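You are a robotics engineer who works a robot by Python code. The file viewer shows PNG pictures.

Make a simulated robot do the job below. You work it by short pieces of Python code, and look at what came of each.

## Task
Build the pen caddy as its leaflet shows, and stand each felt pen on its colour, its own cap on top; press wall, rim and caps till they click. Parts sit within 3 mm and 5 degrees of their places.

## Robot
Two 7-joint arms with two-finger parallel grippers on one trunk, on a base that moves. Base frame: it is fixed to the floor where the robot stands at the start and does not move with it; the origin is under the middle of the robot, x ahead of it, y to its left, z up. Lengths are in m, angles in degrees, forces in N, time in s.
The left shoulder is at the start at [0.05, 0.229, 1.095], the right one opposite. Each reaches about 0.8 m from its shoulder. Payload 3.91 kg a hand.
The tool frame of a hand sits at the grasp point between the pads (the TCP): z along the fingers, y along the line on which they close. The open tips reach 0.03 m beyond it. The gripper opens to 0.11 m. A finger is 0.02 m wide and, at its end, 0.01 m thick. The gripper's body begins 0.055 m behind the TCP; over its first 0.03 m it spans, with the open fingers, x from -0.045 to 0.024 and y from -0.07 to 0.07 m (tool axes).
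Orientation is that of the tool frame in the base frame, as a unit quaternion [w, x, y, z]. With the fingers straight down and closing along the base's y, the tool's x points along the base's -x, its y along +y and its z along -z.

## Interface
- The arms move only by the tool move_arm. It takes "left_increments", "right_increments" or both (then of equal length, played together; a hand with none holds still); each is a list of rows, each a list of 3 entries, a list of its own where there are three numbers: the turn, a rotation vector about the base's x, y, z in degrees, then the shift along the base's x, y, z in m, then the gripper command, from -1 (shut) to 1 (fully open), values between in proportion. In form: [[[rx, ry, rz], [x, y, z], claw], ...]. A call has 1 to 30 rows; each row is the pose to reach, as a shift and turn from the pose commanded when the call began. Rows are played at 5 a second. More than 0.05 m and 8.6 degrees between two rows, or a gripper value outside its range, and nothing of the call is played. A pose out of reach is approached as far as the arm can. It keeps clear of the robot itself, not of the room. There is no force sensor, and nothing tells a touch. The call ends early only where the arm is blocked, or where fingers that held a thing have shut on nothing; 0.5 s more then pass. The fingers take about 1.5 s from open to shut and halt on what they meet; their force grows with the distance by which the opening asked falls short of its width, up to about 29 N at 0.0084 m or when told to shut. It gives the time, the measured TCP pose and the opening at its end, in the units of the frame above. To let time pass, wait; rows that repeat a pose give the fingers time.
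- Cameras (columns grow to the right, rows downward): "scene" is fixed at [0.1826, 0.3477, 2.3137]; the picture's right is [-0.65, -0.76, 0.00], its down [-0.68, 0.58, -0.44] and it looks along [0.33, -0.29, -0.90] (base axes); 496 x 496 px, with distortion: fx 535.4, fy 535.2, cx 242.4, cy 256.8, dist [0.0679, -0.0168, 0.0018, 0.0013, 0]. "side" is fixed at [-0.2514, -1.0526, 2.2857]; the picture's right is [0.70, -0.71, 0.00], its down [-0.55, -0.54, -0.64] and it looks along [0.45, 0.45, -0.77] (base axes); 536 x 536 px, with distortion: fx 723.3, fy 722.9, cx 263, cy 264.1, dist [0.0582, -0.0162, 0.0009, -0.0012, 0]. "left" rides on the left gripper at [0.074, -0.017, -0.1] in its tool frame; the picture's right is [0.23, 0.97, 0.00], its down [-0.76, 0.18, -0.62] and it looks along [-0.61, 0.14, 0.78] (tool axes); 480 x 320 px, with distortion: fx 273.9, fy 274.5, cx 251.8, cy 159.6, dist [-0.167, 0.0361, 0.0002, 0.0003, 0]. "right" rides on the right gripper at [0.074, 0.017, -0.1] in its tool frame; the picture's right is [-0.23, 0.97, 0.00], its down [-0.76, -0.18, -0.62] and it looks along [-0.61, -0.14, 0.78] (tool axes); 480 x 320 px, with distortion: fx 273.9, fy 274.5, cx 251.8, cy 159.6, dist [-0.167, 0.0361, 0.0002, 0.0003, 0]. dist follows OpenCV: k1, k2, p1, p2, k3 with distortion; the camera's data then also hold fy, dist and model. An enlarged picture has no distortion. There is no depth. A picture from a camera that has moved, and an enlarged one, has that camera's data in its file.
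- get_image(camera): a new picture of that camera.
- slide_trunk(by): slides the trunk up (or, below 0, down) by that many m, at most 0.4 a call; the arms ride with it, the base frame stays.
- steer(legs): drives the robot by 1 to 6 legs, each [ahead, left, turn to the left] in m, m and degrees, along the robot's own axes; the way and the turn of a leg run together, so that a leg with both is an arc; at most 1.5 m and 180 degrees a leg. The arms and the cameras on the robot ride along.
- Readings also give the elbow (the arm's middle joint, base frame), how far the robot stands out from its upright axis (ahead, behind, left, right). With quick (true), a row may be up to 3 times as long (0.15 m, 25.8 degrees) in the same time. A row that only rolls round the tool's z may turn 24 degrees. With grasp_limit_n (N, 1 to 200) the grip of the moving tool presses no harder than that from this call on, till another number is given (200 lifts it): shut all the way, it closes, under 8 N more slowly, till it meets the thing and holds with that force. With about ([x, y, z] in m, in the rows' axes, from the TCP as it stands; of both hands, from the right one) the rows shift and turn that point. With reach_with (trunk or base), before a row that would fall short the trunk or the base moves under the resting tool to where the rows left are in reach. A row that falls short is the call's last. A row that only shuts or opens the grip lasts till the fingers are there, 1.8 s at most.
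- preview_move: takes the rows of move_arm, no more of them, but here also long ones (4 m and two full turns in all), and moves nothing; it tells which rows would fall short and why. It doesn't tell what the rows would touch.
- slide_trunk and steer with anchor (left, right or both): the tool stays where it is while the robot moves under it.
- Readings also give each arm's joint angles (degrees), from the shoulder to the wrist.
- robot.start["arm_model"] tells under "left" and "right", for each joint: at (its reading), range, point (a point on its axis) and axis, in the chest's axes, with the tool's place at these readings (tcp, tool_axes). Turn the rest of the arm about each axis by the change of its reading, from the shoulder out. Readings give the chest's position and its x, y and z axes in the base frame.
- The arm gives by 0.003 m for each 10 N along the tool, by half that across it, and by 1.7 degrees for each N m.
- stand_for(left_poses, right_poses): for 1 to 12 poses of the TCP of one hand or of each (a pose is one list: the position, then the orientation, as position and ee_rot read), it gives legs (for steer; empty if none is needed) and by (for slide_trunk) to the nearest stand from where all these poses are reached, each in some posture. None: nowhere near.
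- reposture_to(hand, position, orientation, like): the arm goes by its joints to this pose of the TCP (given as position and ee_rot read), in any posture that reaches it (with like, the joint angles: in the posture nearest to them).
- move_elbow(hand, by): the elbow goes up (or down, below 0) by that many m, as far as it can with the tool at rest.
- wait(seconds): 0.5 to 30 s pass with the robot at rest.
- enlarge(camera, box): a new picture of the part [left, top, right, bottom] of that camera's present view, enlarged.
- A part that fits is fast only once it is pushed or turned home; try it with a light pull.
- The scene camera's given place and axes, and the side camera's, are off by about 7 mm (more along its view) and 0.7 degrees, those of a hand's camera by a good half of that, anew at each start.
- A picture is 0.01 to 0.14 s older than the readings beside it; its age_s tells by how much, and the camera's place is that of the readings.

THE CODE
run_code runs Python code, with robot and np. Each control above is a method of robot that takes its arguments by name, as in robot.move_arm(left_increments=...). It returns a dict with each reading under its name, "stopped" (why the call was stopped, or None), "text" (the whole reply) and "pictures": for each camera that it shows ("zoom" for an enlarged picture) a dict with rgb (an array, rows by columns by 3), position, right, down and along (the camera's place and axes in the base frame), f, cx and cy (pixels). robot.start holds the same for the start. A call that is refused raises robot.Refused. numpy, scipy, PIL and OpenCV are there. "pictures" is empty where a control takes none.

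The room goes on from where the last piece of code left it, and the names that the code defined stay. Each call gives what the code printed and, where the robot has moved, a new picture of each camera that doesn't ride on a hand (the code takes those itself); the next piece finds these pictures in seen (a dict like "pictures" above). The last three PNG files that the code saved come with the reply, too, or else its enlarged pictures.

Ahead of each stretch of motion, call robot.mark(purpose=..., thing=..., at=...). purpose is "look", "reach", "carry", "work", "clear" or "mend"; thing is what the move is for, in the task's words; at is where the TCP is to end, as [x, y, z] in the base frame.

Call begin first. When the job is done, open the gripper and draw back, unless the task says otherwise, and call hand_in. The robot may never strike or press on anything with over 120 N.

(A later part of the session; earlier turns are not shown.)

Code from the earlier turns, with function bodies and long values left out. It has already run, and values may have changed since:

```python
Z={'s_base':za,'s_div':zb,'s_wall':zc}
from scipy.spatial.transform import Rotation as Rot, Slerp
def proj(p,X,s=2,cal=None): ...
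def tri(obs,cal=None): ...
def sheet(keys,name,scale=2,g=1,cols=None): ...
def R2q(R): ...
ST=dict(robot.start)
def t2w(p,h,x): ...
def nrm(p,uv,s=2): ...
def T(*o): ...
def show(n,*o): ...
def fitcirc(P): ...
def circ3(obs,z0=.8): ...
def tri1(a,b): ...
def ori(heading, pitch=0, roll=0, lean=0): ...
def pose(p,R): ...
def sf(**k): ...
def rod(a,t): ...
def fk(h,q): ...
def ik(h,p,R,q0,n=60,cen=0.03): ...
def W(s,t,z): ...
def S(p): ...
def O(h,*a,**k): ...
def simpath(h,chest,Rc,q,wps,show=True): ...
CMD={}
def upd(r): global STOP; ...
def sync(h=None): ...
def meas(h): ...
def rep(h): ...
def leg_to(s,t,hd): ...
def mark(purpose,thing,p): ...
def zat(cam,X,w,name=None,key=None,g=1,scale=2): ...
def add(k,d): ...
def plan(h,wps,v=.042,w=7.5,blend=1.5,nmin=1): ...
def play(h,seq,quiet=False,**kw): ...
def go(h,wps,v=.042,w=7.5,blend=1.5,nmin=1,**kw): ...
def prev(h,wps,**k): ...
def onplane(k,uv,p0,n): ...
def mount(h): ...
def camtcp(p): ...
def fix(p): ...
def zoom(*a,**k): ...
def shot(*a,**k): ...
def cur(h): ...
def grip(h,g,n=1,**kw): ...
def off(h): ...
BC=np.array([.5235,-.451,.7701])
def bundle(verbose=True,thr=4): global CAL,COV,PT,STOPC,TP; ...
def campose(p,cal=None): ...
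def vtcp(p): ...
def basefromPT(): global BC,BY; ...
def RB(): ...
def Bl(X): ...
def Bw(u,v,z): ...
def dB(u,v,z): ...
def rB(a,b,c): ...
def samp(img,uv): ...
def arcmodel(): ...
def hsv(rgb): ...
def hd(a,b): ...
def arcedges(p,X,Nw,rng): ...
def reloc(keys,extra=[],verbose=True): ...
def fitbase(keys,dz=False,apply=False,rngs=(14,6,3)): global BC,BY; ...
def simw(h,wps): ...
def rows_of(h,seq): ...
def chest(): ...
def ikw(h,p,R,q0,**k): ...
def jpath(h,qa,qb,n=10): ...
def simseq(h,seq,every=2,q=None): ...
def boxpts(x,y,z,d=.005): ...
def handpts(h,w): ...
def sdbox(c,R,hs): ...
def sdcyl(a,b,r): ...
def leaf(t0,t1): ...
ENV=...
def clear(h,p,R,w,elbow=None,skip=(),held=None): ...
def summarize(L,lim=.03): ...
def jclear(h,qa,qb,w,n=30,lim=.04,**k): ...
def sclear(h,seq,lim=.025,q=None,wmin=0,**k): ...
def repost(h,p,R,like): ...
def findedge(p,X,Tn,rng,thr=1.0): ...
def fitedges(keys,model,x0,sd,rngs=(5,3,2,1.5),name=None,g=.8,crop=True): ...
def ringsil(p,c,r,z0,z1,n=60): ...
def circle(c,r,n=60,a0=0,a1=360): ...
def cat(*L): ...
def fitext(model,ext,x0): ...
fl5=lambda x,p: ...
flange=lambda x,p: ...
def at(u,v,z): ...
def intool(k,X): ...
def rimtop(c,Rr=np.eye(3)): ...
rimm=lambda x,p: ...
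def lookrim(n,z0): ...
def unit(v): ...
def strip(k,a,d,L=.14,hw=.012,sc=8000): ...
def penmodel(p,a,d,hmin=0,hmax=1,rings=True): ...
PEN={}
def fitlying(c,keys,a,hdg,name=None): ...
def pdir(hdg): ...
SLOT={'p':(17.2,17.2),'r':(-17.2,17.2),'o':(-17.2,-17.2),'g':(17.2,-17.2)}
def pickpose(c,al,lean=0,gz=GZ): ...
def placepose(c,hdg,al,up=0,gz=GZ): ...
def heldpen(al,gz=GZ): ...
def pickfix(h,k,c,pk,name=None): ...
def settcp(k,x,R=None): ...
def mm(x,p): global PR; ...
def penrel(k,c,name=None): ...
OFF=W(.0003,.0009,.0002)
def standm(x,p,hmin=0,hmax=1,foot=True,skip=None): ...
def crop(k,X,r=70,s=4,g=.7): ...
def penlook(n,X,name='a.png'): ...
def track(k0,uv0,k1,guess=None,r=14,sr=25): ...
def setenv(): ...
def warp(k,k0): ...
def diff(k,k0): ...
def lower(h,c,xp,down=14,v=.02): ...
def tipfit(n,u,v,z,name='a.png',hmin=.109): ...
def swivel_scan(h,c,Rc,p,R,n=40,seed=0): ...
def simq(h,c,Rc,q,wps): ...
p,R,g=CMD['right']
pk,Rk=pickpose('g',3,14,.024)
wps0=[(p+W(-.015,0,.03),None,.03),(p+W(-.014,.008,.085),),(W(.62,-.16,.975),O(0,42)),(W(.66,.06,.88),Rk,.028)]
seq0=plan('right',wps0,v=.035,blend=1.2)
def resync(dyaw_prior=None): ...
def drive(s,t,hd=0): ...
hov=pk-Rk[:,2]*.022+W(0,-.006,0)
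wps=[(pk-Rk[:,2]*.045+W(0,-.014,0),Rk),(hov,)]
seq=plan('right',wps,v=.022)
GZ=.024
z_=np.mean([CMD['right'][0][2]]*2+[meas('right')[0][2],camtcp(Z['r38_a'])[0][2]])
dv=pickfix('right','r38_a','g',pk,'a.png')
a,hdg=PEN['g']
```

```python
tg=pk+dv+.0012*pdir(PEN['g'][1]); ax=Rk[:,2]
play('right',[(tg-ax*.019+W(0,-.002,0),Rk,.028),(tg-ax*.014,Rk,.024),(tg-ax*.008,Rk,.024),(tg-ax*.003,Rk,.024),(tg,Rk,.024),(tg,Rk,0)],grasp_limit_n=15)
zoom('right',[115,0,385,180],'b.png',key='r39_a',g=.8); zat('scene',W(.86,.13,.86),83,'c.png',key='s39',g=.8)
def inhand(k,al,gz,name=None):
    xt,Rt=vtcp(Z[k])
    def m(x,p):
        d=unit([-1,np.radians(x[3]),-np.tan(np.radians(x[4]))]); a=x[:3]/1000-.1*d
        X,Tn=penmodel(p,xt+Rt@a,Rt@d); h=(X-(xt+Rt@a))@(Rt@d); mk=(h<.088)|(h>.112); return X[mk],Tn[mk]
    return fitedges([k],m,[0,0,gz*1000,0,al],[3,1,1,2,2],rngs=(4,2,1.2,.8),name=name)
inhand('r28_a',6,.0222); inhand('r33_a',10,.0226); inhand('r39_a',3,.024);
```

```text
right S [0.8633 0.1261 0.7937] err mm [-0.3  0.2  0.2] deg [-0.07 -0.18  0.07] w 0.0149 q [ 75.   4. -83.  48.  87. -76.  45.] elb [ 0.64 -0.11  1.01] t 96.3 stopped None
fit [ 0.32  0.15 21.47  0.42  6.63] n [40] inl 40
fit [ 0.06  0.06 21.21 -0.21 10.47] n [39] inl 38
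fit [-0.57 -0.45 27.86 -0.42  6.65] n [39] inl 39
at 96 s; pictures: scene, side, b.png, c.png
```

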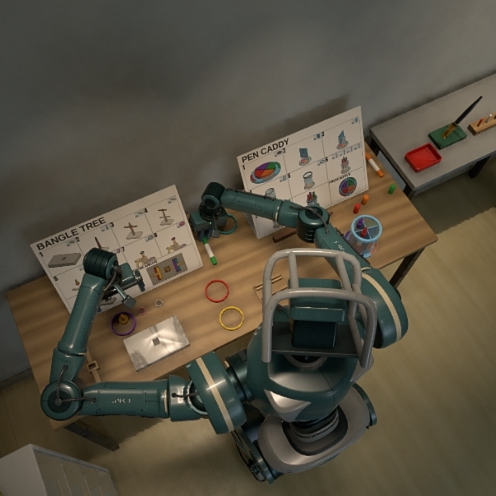

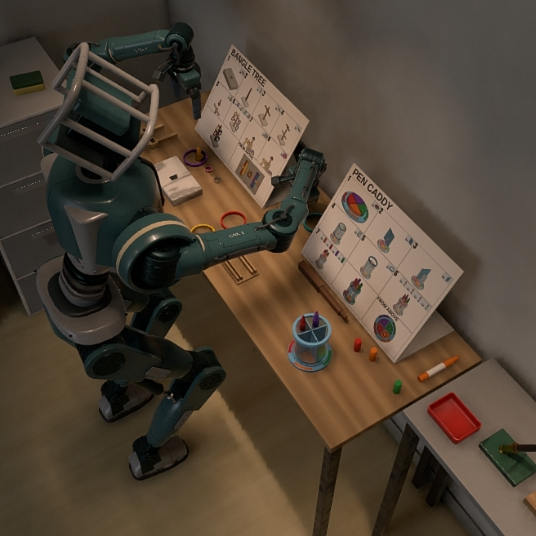

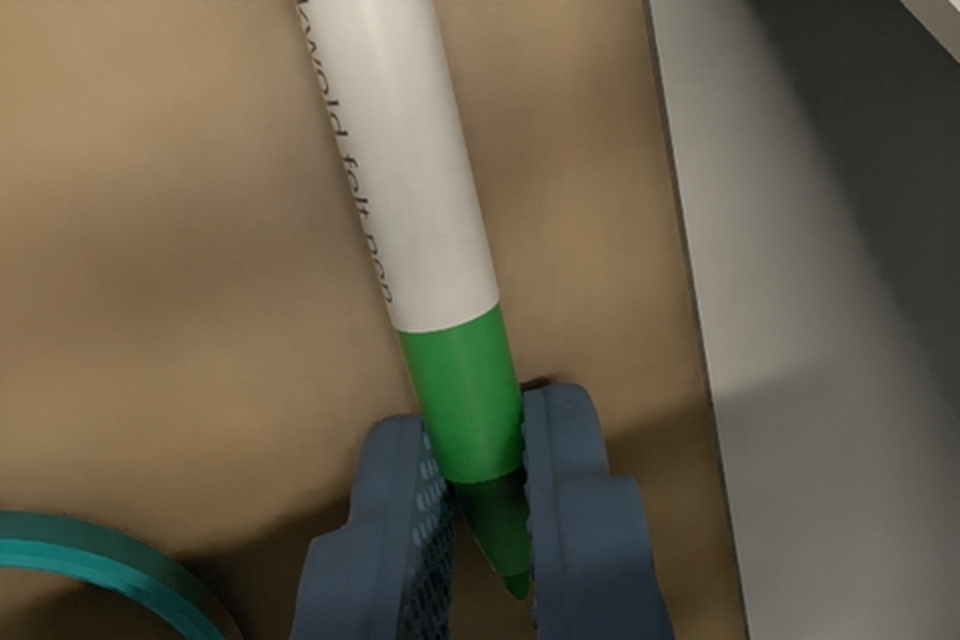

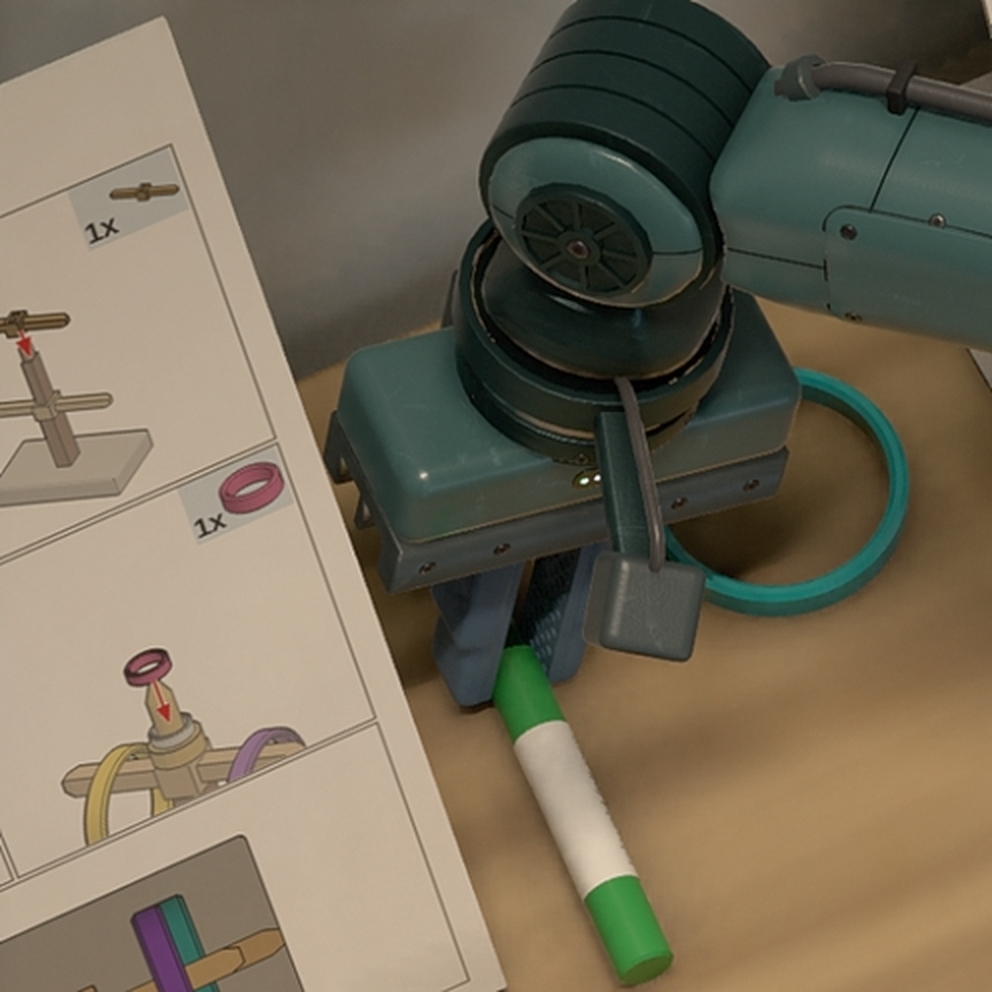

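```python
ENV.pop('gpen')
mark('carry','green felt pen',placepose('g',30,3,gz=GZ)[0])
go('right',[(tg-ax*.02+W(0,-.006,0),)],nmin=3)
zoom('right',[115,0,385,180],key='r40_a'); sheet(['r39_a','r40_a'],'a.png',g=.8,scale=1.5); inhand('r40_a',3,.024,'b.png');
```

```text
right S [0.8627 0.1143 0.8119] err mm [-1.9 -0.3 -1. ] deg [-0.18 -0.13 -0.16] w 0.0149 q [ 77.   7. -84.  51.  89. -77.  46.] elb [ 0.64 -0.13  1.02] t 97.3 stopped None
fit [-0.56 -0.45 27.83 -0.38  6.6 ] n [41] inl 39
at 97 s; pictures: scene, side, a.png, b.png
```

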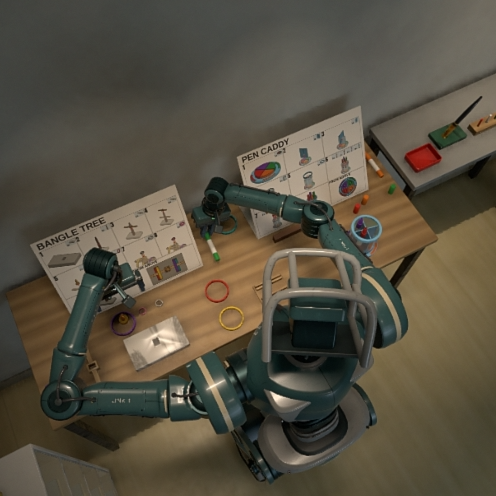

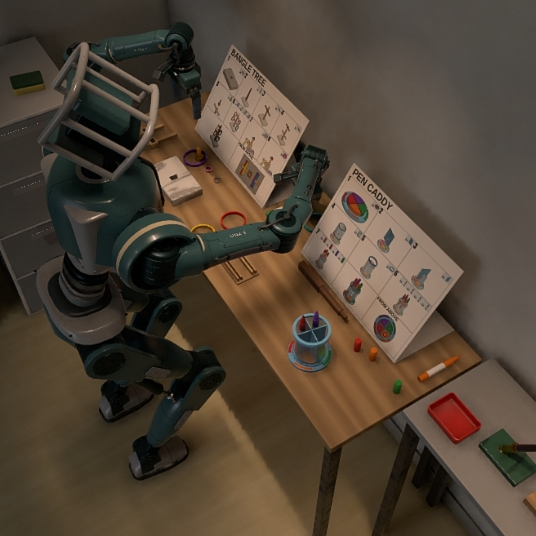

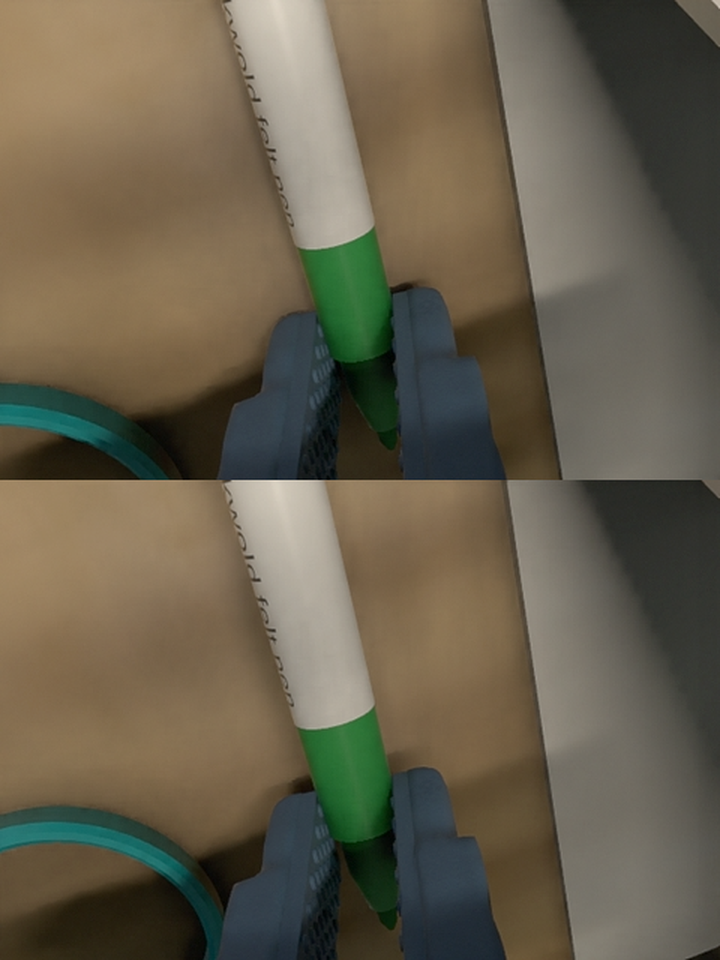

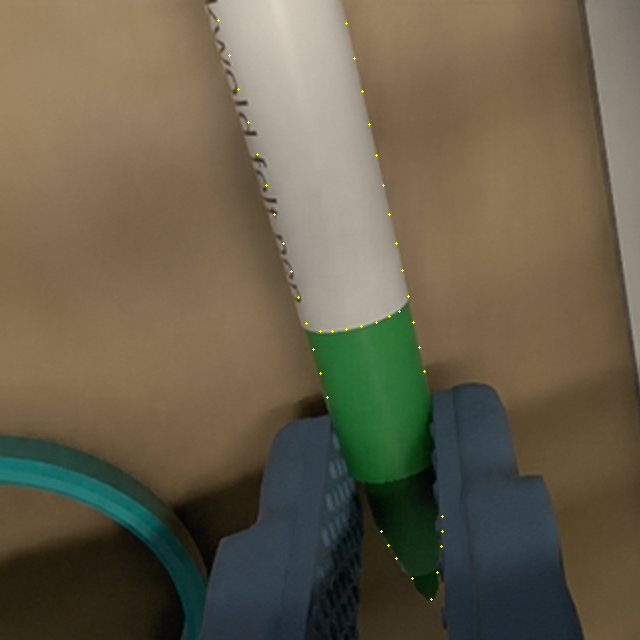

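```python
wps=[(W(.85,.098,.845),),(W(.78,.075,.92),O(0,5,lean=6)),(W(.75,.02,1.02),O(5,20))]
seq=plan('right',wps,v=.03); sclear('right',seq,held=heldpen(3,GZ),wmin=.016,lim=.04); play('right',seq)
CAPZ=.0274-.034   # cap top in tool z when the tips stand 6 mm above its mouth
cp=np.r_[PT['pcap'][:2],.8019]+[0,0,CAPZ]
mark('reach','purple cap',cp)
wps=[(cp+[0,0,.10],O(60),.04),(cp+[0,0,.05],)]
seq=plan('left',wps,v=.035); sclear('left',seq); prev('left',wps+[(cp,)]); play('left',seq)
zoom('left',[115,0,385,180],'a.png',key='l41_a',g=.8);
```

```text
end q [104.  35. -87. 110.  86. -90.  71.] worst ik 0.0
   ('finger', 'table') 24.5 mm at 0/10
   ('body', 'leaf2') 19.3 mm at 0/10
   ('held', 'table') 25.4 mm at 0/10
right S [0.7493 0.0183 1.0195] err mm [-1.1 -1.5 -0.5] deg [0.14 0.01 0.14] w 0.0149 q [ 99.  35. -81. 111.  83. -94.  70.] elb [ 0.6  -0.27  1.14] t 99.9 stopped None
end q [  75.   94.  -87.   86.  -88.   78. -128.] worst ik 0.0001
   ('finger', 'pcap') 19.2 mm at 12/12
13 rows: every row is in reach
left S [0.6249 0.7197 0.8468] err mm [0.4 0.3 1.5] deg [-0.15  0.06 -0.1 ] w 0.0403 q [  70.   94.  -82.   86.  -88.   78. -128.] elb [0.33 0.66 1.1 ] t 102.9 stopped None
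at 103 s; pictures: scene, side, a.png
```

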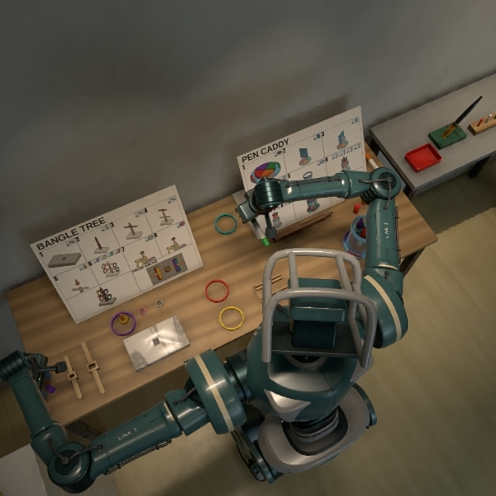

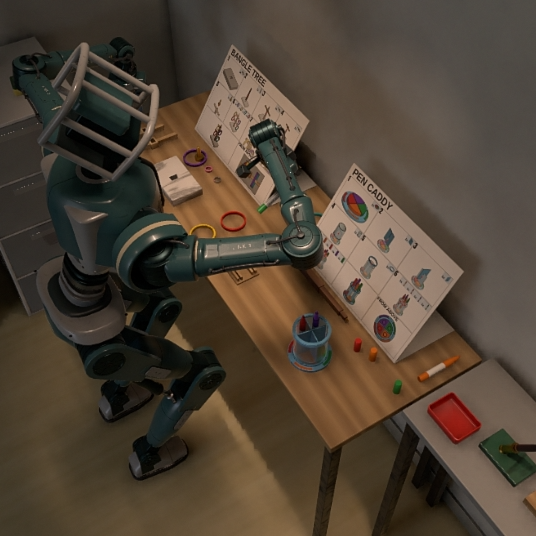

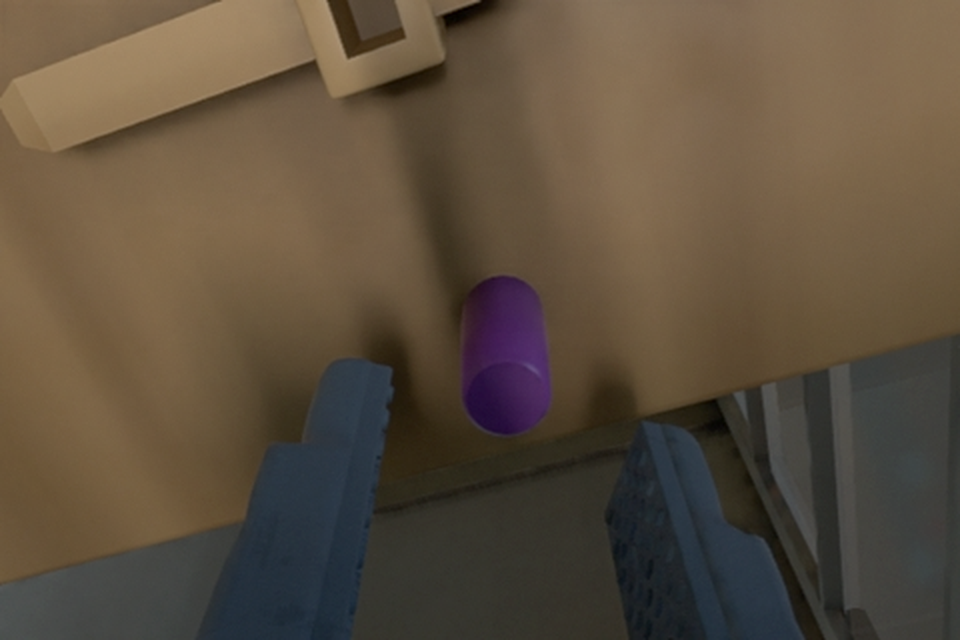

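```python
CH=np.array([0,18,39,40])/1000; CR=np.array([8.9,8.9,8.0,7.6])/1000
def capmodel(p,b,d=np.array([0,0,1.]),sides=True):
    o=campose(p)[0]; n=unit(np.cross(d,b-o)); f=np.cross(d,n); f*=np.sign(f@(o-b)); D=abs((o-b)@f)
    t=np.radians(np.linspace(-70,70,13))[:,None]; X=[b+.0089*(np.cos(t)*f+np.sin(t)*n),b+.0393*d+.0079*(-np.cos(t)*f+np.sin(t)*n)]; Tn=[-np.sin(t)*f+np.cos(t)*n,np.sin(t)*f+np.cos(t)*n]
    if sides:
        hs=np.arange(2,39,4)/1000; r=np.interp(hs,CH,CR)[:,None]; c=b+hs[:,None]*d+f*r*r/D; X+=[c+r*n,c-r*n]; Tn.append(np.tile(d,(2*len(hs),1)))
    return np.vstack(X),np.vstack(Tn)
zat('left',PT['pcap']-[0,0,.02],96,key='l41_b')
def capfix(h,k,c,name=None):
    settcp(k,CMD[h][0]+[0,0,.0002]); b=np.r_[PT[c+'cap'][:2],.7622]
    x=fitedges([k],lambda x,p: capmodel(p,b+x/1000),[0,0,0],[3,3,.5],rngs=(10,5,2,1.2),name=name,g=.6); print('cap',S(x)); return x/1000
dv=capfix('left','l41_b','p','a.png')
```

```text
fit [-0.74 -0.14 -0.07] n [45] inl 36
cap [-0.6907 -0.3101 -0.0676]
at 103 s; pictures: a.png
```

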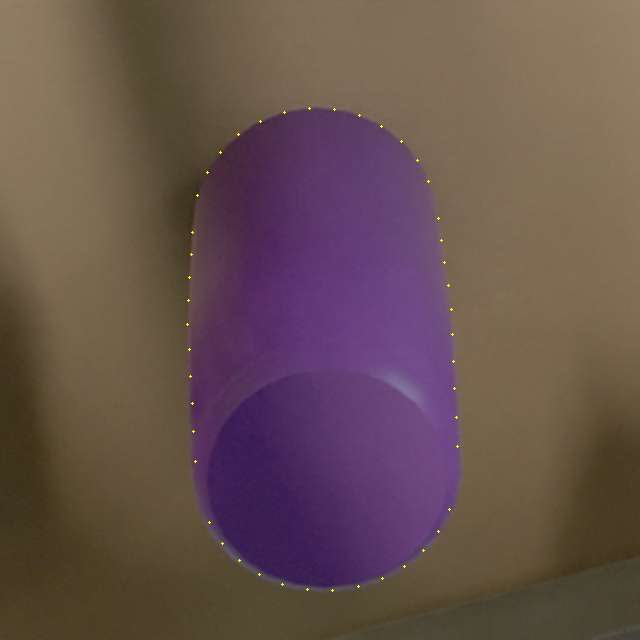

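```python
tg=cp+dv*[1,1,0]
seq=plan('left',[(tg,None,.032)],v=.018); seq.append((tg,seq[-1][1],0)); play('left',seq,grasp_limit_n=25)
zoom('left',[190,70,325,160],key='l42_a')
ENV.pop('pcap')
if .014<ST['left_gripper_width']<.02:
    mark('carry','purple cap',W(.66,.38,1.0))
    wps=[(tg+[0,0,.07],),(W(.66,.38,1.0),O(35))]
    seq=plan('left',wps,v=.04); sclear('left',seq,wmin=.018); play('left',seq)
    zoom('left',[190,70,325,160],key='l43_a'); sheet(['l42_a','l43_a'],'a.png',g=.7,scale=1.5)
    for h in('left','right'):
        summarize([clear(h,CMD[h][0]+W(-.165,-.32,0)*u,CMD[h][1],.02,np.array(ST[h+'_elbow'])+W(-.165,-.32,0)*u,held=heldpen(3,GZ) if h=='right' else None) for u in np.linspace(0,1.05,22)],.08)
```

```text
left S [0.6254 0.7187 0.797 ] err mm [ 1.5 -0.7  1.7] deg [-0.02 -0.26 -0.14] w 0.0167 q [  66.   92.  -86.   84.  -87.   69. -128.] elb [0.35 0.66 1.09] t 105.0 stopped None
end q [ 91.  63. -71. 121. -79. 106. -86.] worst ik 0.0001
   ('finger', 'table') 14.6 mm at 0/12
left S [0.6609 0.3798 1.0015] err mm [ 0.8 -0.4  1.5] deg [0.07 0.25 0.17] w 0.0167 q [ 91.  63. -71. 120. -79. 107. -86.] elb [0.5  0.62 1.11] t 108.1 stopped None
   ('held', 'rstand') 68.6 mm at 18/21
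at 108 s; pictures: scene, side, a.png
```

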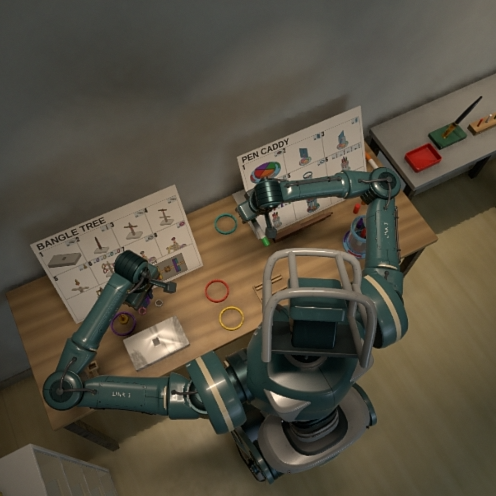

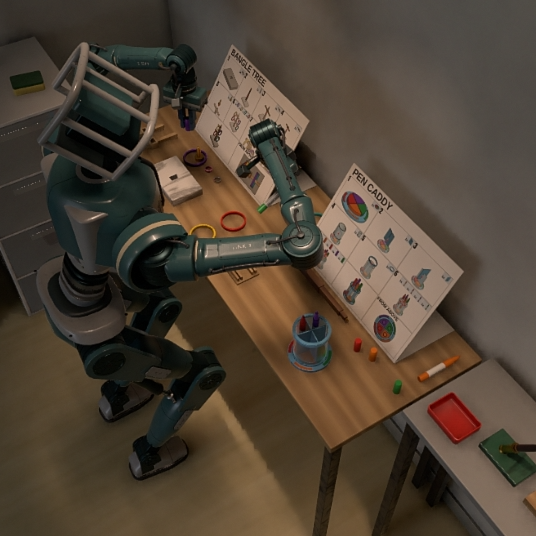

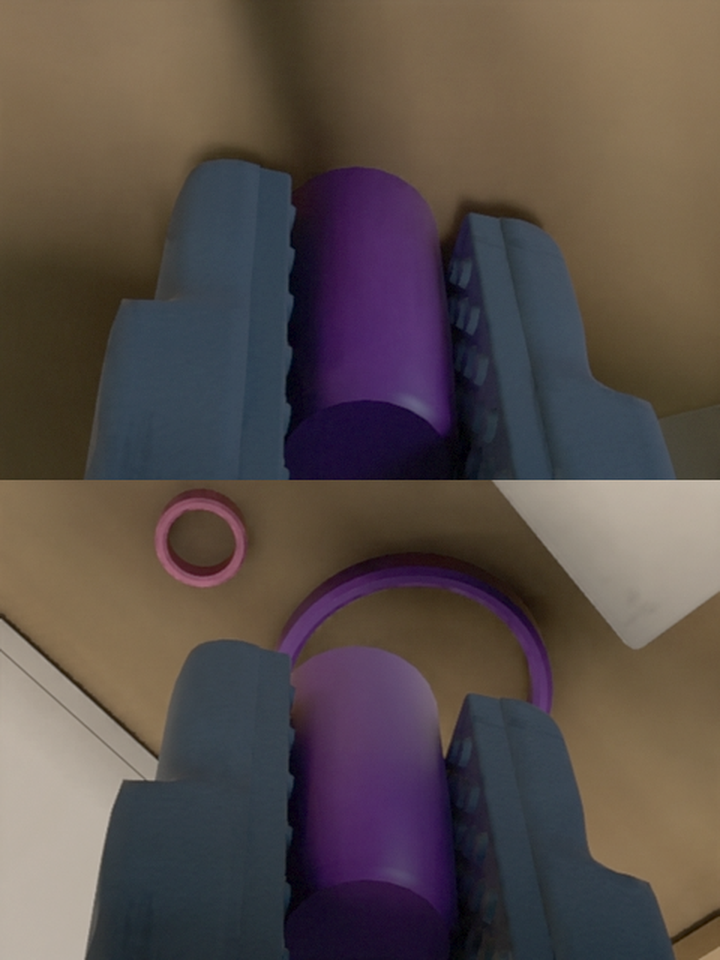

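```python
pl,Rl=placepose('g',30,3,gz=GZ)
mark('carry','green felt pen',pl)
drive(.125,-.2)
HO=lambda hdg: -.0026*pdir(hdg)+[0,0,-.0026]
pl=pl+HO(30)+[0,0,.0012]
wps=[(W(.61,-.35,1.025),O(18,55)),(pl+[0,0,.135],Rl),(pl+[0,0,.099],)]
seq=plan('right',wps,v=.03,blend=1.5); sclear('right',seq,held=heldpen(3,GZ),wmin=.016,lim=.04); prev('right',wps+[(pl,)])
summarize([clear('right',placepose('g',30,3,gz=GZ)[0]+[0,0,.0012],Rl,.028)],.03)
```

```text
stance [ 0.1236 -0.1985  1.0926] [0.0726, -0.2193, -13.4] None
right S [ 0.5823 -0.2937  1.0219] err mm [-0.4 -0.4  1.9] deg [-0.01  0.02 -0.06] w 0.0149 q [ 99.  35. -80. 111.  83. -94.  70.] elb [ 0.44 -0.59  1.14] t 111.5 stopped None
left S [0.4913 0.0668 1.0012] err mm [-0.3  0.5  1.2] deg [-0.04  0.23  0.06] w 0.0167 q [ 91.  63. -71. 120. -79. 107. -86.] elb [0.32 0.3  1.1 ] t 111.5 stopped None
end q [ 57.  66. -76. 131. -22. -35.  92.] worst ik 0.0
   ('held', 'caddy') 9.4 mm at 12/12
   ('held', 'pstand') 20.4 mm at 12/12
   ('held', 'rstand') 32.8 mm at 11/12
15 rows: every row is in reach
   ('finger', 'caddy') 3.5 mm at 0/0
   ('finger', 'pstand') 9.9 mm at 0/0
   ('finger', 'rstand') 17.0 mm at 0/0
   ('cam', 'table') 25.9 mm at 0/0
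at 112 s; pictures: scene, side
```

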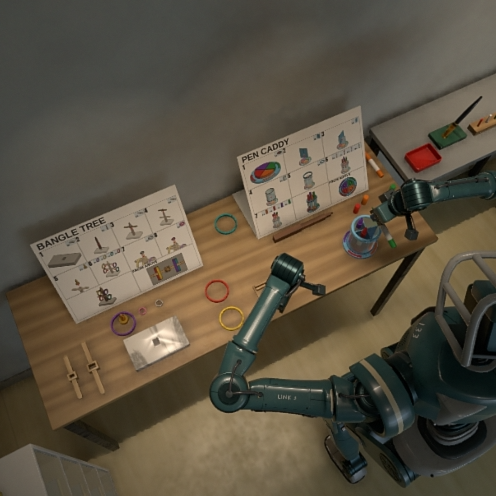

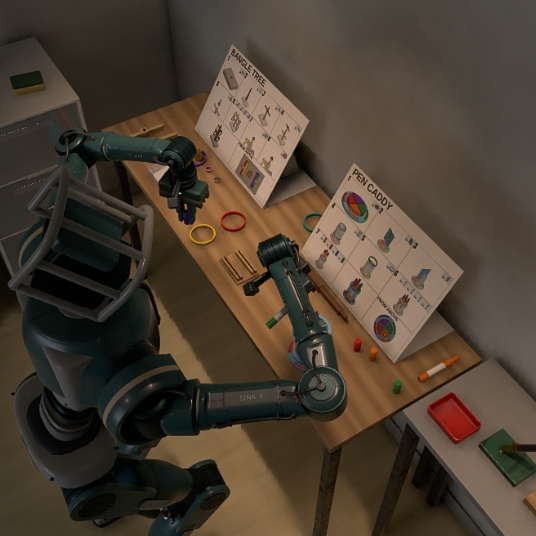

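```python
play('right',seq)
zoom('right',[115,0,385,180],'b.png',key='r44_a',g=.8); inhand('r44_a',3,.024)
zat('side',BC+[0,0,.11],90,key='d44'); zat('scene',BC+[0,0,.11],83,key='s44'); fitbase(['s44','d44'])
xp=fitedges(['s44','d44'],lambda x,p: standm(x,p,skip=(.06,.108)) if p['cam']=='scene' else standm(x,p,hmin=.109),[17.2,-17.2,108.7,0,0],[3,3,3,.7,.7],rngs=(4,3,2,1.5),name='a.png')
```

```text
right S [ 0.6083 -0.3419  0.9768] err mm [ 0.  -0.4 -2. ] deg [ 0.31 -0.25  0.44] w 0.0148 q [ 56.  66. -76. 131. -23. -34.  94.] elb [ 0.3  -0.7   1.02] t 114.5 stopped None
fit [ 1.71  0.07 23.98 -0.12  3.78] n [37] inl 36
base shift (u,v,z) mm [0.2  0.11 0.  ] yaw -0.12 n [70, 36] med px 0.255
fit [ 16.7  -15.88 107.22  -0.12  -0.56] n [55, 6] inl 54
at 114 s; pictures: scene, side, b.png, a.png
```

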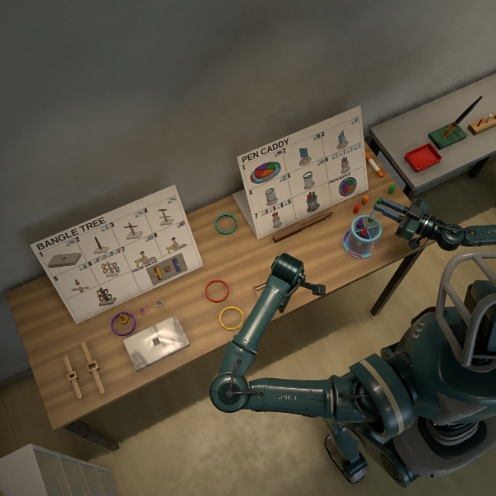

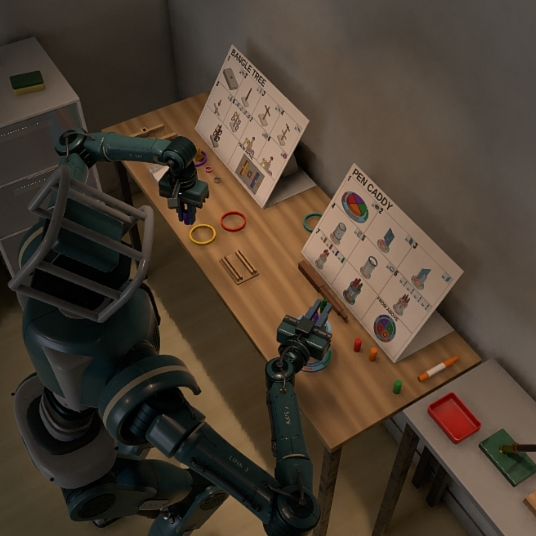

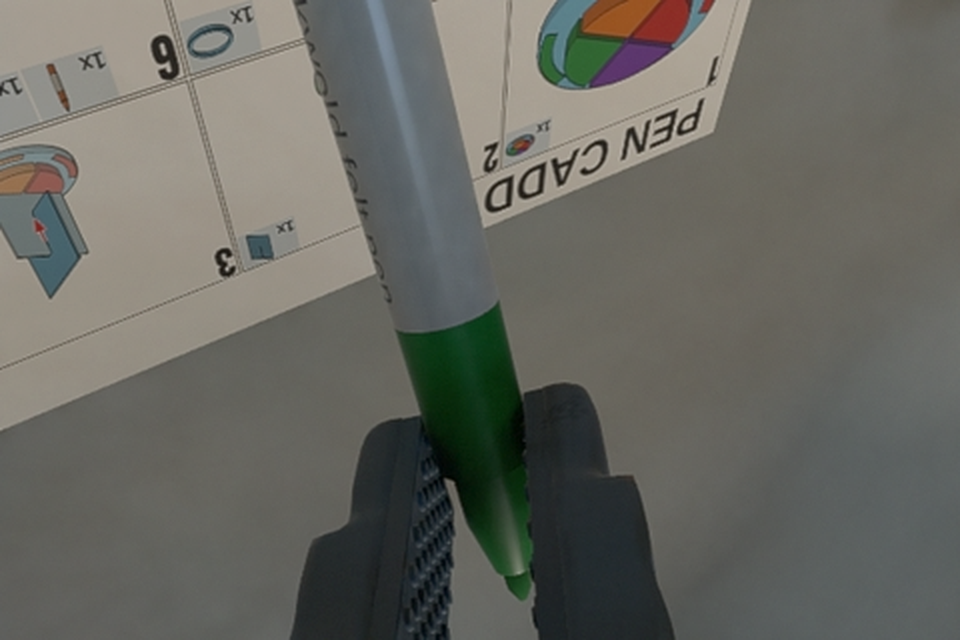

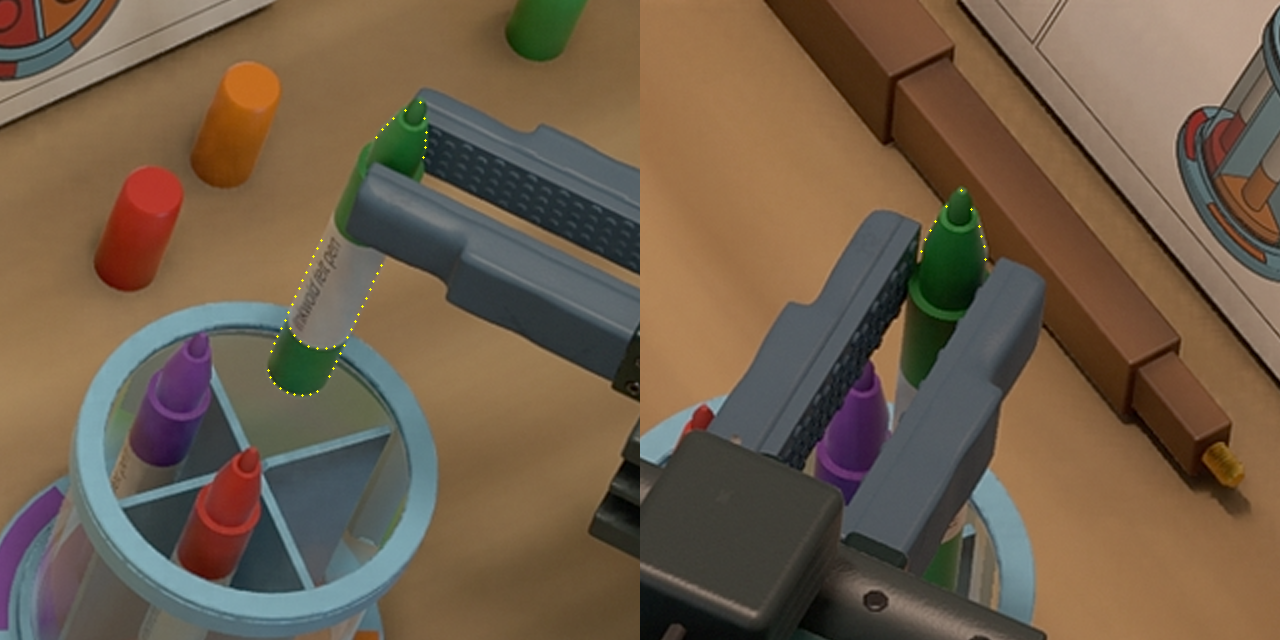

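```python
fitbase(['s44','d44'],apply=True); setenv()
xp=xp-[.2,.1,0,0,-.15]
play('right',lower('right','g',xp))
penlook(45,Bw(0,0,110)); xt=tipfit(45,17.2,-17.2,15); fitbase(['s45','d45']); tipfit(45,17.7,16.6,11,None);tipfit(45,-16.3,17.2,11,None);
```

```text
base shift (u,v,z) mm [0.2  0.11 0.  ] yaw -0.12 n [70, 36] med px 0.255
right S [ 0.6067 -0.3431  0.8869] err mm [-2.5 -0.3  1.1] deg [ 0.23 -0.1   0.12] w 0.0148 q [ 40.  61. -74. 122. -48. -32. 107.] elb [ 0.29 -0.69  0.97] t 116.2 stopped None
fit [ 16.47 -17.49  16.71] n [11, 10] inl 16
base shift (u,v,z) mm [0.14 0.02 0.  ] yaw 0.12 n [69, 12] med px 0.26
fit [17.71 16.61 11.25] n [11, 11] inl 21
fit [-16.42  17.43  10.87] n [9, 10] inl 17
at 116 s; pictures: scene, side, a.png
```

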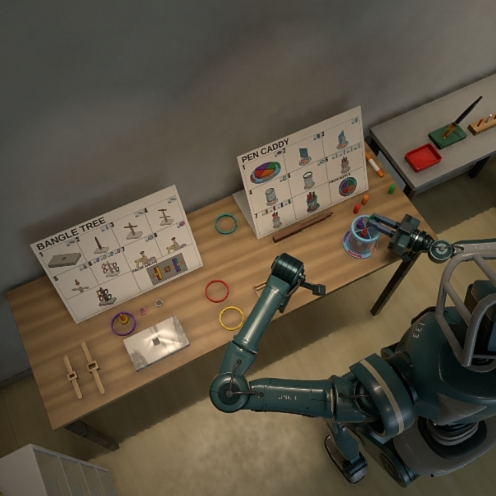

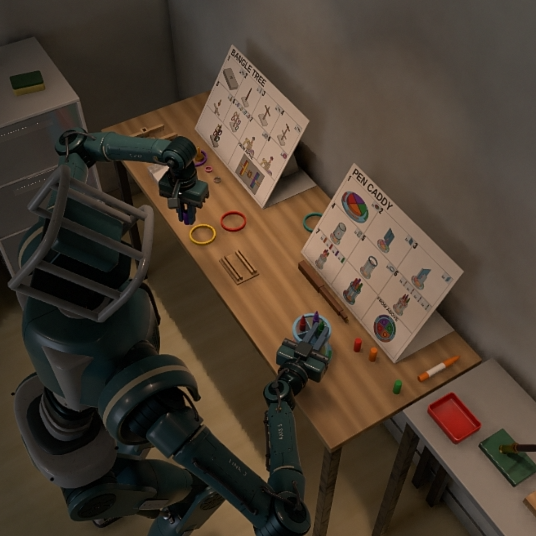

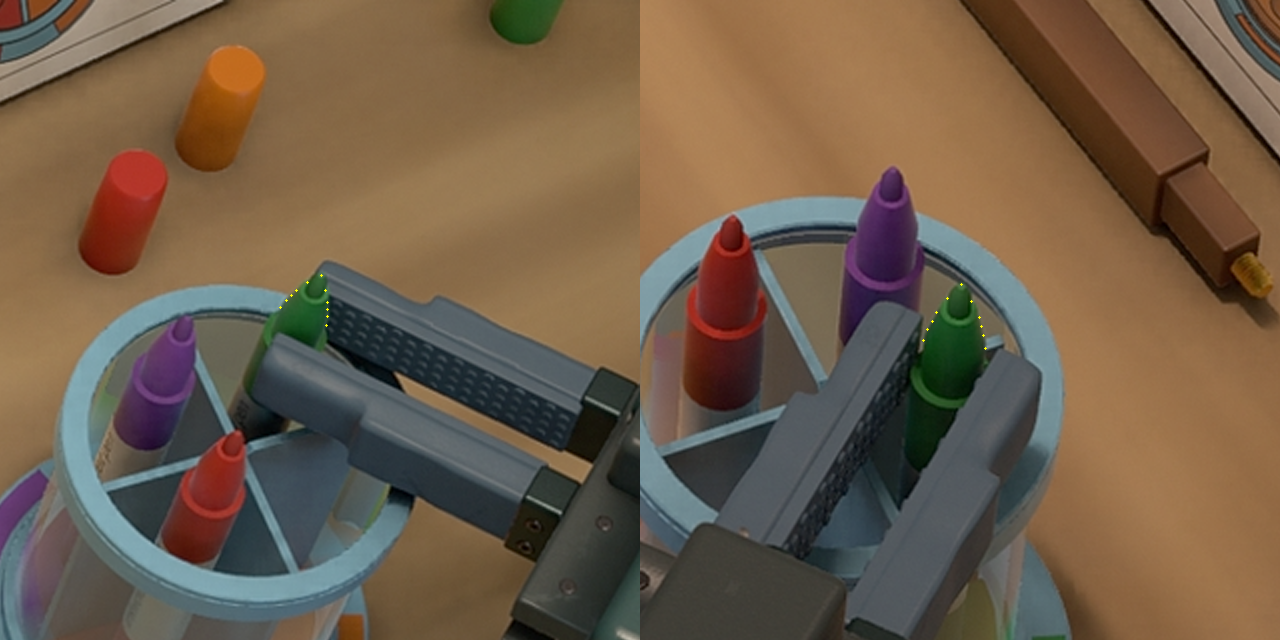

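```python
p,R,g=CMD['right']
play('right',[(p+dB(.5,.3,-3),R,g),(p+dB(.5,.3,-6.1),R,g)])
penlook(46,Bw(0,0,110)); xt=tipfit(46,17.2,-17.2,11,None)
if abs(xt[2]-11.1)<1 and np.hypot(xt[0]-17.2,xt[1]+17.2)<1.6:
    ENV['gstand']=None; setenv(); GZ=.0226
    pk,Rk=pickpose('o',4,3,GZ); d=pdir(30)
    wps=[(p-.015*d+[0,0,.025],None,.03),(p-.018*d+[0,0,.08],),(W(.62,-.45,.965),O(15,45)),(W(.64,-.535,.91),Rk,.032)]
    mark('clear','green felt pen',wps[1][0]); grip('right',.027)
    seq=plan('right',wps,v=.035,blend=1.2); sclear('right',seq); prev('right',wps)
    mark('reach','orange felt pen',pk); play('right',seq)
    penlook(47,Bw(0,0,110)); fitbase(['s47','d47'],apply=True); setenv()
    for c in 'prg': tipfit(47,*SLOT[c],11,None)
    for h in('left','right'):
        summarize([clear(h,CMD[h][0]+W(.175,0,0)*u,CMD[h][1],.03,np.array(ST[h+'_elbow'])+W(.175,0,0)*u) for u in np.linspace(0,1.05,22)],.08)
```

```text
right S [ 0.6087 -0.3429  0.8812] err mm [-1.1 -0.6  1.5] deg [ 0.17 -0.19  0.19] w 0.0148 q [ 39.  60. -74. 120. -50. -32. 108.] elb [ 0.29 -0.69  0.96] t 117.0 stopped None
fit [ 17.41 -17.33  10.07] n [6, 8] inl 8
at 117 s; pictures: scene, side, a.png
```

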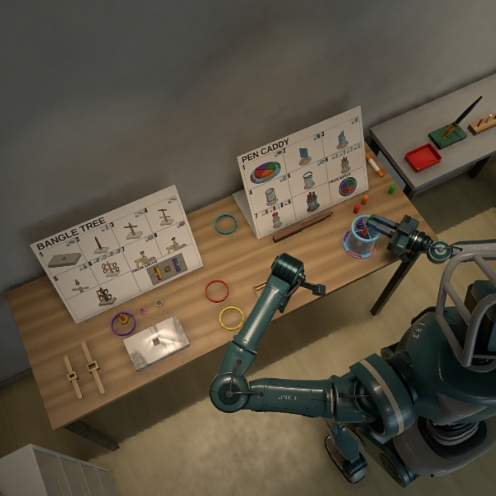

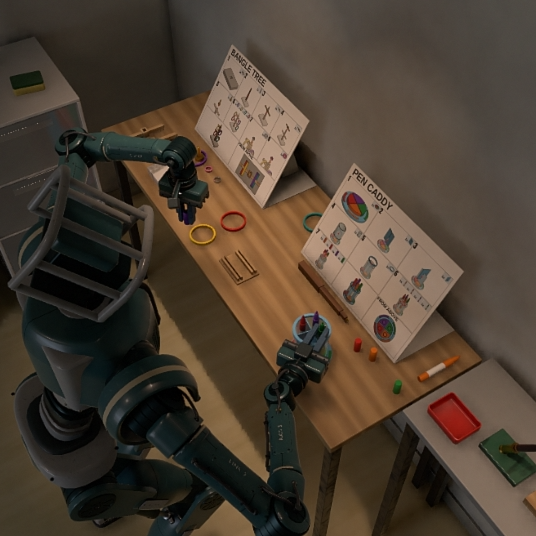

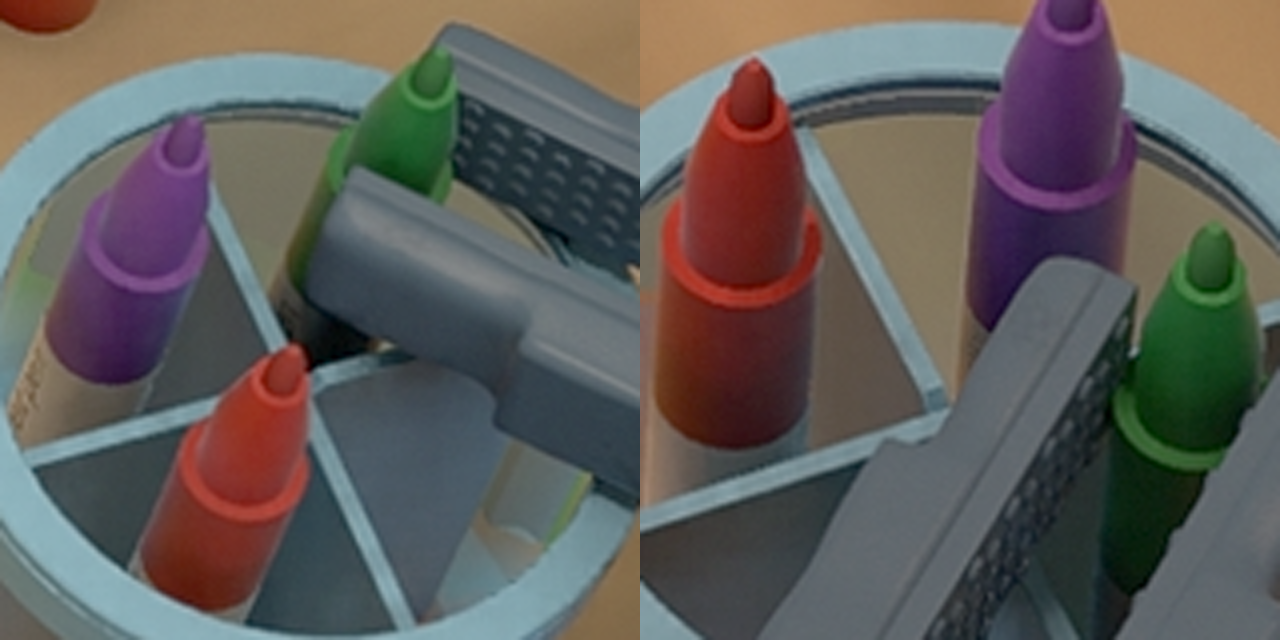

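```python
def uncrop(k,X,uv,r=80,s=4):
    u,v=proj(Z[k],X,1).round(); return (((uv[0]+.5)/s-.5+u-r+.5)*2-.5,((uv[1]+.5)/s-.5+v-r+.5)*2-.5)
def tric(n,X,a,b): P,e=tri([(f's{n}',uncrop(f's{n}',X,a)),(f'd{n}',uncrop(f'd{n}',X,(b[0]-640,b[1])))]); print(Bl(P),e); return Bl(P)
g_=tric(46,Bw(0,0,110),(441,48),(1216,222)); r_=tric(46,Bw(0,0,110),(297,343),(754,58))
if abs(g_[2]-r_[2])<1.2 and np.hypot(g_[0]-17.2,g_[1]+17.2)<1.6:
    p,R,g=CMD['right']
    ENV['gstand']=None; setenv(); GZ=.0226
    pk,Rk=pickpose('o',4,3,GZ); d=pdir(30)
    wps=[(p-.015*d+[0,0,.03],None,.03),(p-.018*d+[0,0,.085],),(W(.62,-.45,.965),O(15,45)),(W(.64,-.535,.91),Rk,.032)]
    mark('clear','green felt pen',wps[1][0]); grip('right',.027)
    seq=plan('right',wps,v=.035,blend=1.2); sclear('right',seq); prev('right',wps)
    mark('reach','orange felt pen',pk); play('right',seq)
    penlook(47,Bw(0,0,110)); fitbase(['s47','d47'],apply=True); setenv()
    for c in 'prg': tipfit(47,*SLOT[c],11,None)
    for h in('left','right'):
        summarize([clear(h,CMD[h][0]+W(.175,0,0)*u,CMD[h][1],.03,np.array(ST[h+'_elbow'])+W(.175,0,0)*u) for u in np.linspace(0,1.05,22)],.08)
```

```text
[ 17.93 -16.94 140.38] [0.2, 0.2]
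[-16.31  16.97 141.2 ] [0.3, 0.3]
right S [ 0.6082 -0.3427  0.8783] err mm [-1.5 -0.3 -1.4] deg [-0.1   0.02  0.29] w 0.0272 q [ 39.  60. -74. 120. -49. -32. 107.] elb [ 0.29 -0.69  0.97] t 117.7 stopped None
end q [ 87.  54. -85.  80.  93. -95.  27.] worst ik 0.0
   ('finger', 'caddy') 8.3 mm at 0/16
   ('finger', 'pstand') 15.7 mm at 0/16
   ('finger', 'rstand') 18.0 mm at 1/16
   ('finger', 'gstand') 4.8 mm at 0/16
17 rows: every row is in reach
right S [ 0.6385 -0.5367  0.9091] err mm [-1.8 -1.3 -0.9] deg [ 0.18 -0.19 -0.14] w 0.0328 q [ 89.  54. -88.  80.  94. -93.  27.] elb [ 0.38 -0.66  1.09] t 121.6 stopped None
base shift (u,v,z) mm [-0.01 -0.01  0.  ] yaw 0.05 n [70, 63] med px 0.275
fit [17.72 16.6  11.28] n [11, 11] inl 21
fit [-16.44  17.38  10.92] n [10, 10] inl 18
fit [ 16.94 -16.84   9.71] n [8, 10] inl 14
   ('finger', 'leaf1') 65.2 mm at 21/21
   ('body', 'leaf1') 51.7 mm at 21/21
at 122 s; pictures: scene, side, a.png
```

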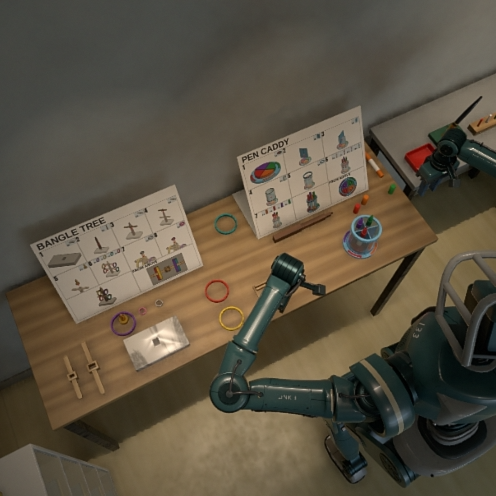

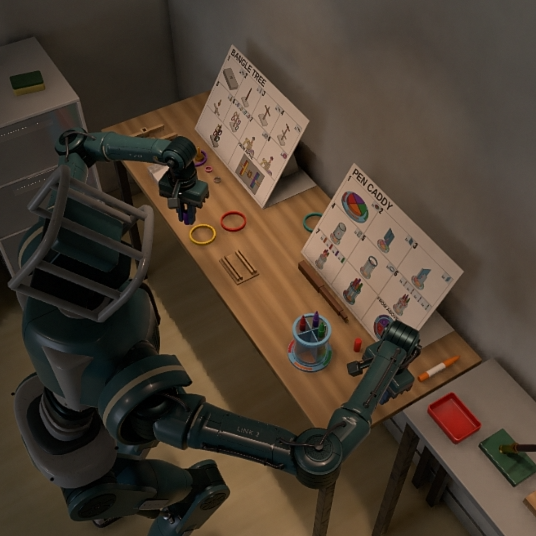

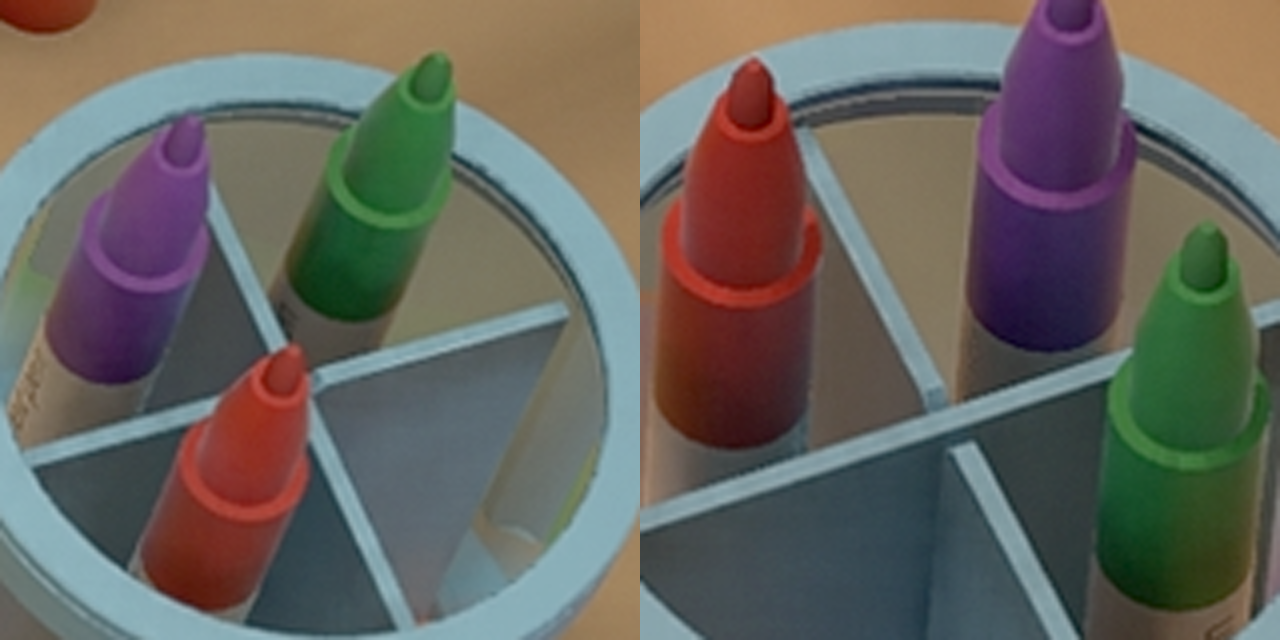

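```python
import inspect
print({h:(S(CMD[h][0]).round(4),CMD[h][2]) for h in CMD})
print(list(ENV.keys()))
print(S(pk), OFF)
```

```text
{'left': (array([0.4917, 0.0665, 1.    ]), 0), 'right': (array([ 0.64 , -0.535,  0.91 ]), 0.032)}
['table', 'leaf1', 'leaf2', 'caddy', 'plate', 'post', 'rack', 'rcap', 'ocap', 'gcap', 'open', 'pstand', 'rstand', 'gstand']
[ 0.8984 -0.5121  0.7931] [0.0005 0.0008 0.0002]
at 122 s; pictures: none, as the robot has not moved
```

```python
mark('reach','orange felt pen',pk)
drive(.30,-.2)
hov=pk+W(0,-.001,.025)
seq=plan('right',[(hov+W(-.005,-.003,.03),Rk,.03),(hov,Rk,.027)],v=.035)
sclear('right',seq,lim=.025)
```

```text
stance [ 0.301  -0.2012  1.0941] [0.2452, -0.2643, -13.1] None
right S [ 0.8171 -0.5406  0.9091] err mm [-0.3 -0.5 -0.9] deg [ 0.18 -0.19 -0.1 ] w 0.0328 q [ 89.  54. -88.  80.  94. -93.  27.] elb [ 0.55 -0.67  1.09] t 123.4 stopped None
left S [0.668  0.063  1.0023] err mm [-0.6 -0.1  2.3] deg [-0.04  0.23 -0.02] w 0.0166 q [ 91.  63. -72. 121. -79. 106. -86.] elb [0.5 0.3 1.1] t 123.4 stopped None
end q [ 81.  34. -89.  48.  91. -85.  15.] worst ik 0.0
   ('finger', 'open') 15.4 mm at 5/5
   ('body', 'leaf1') 20.3 mm at 4/5
at 123 s; pictures: scene, side
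```

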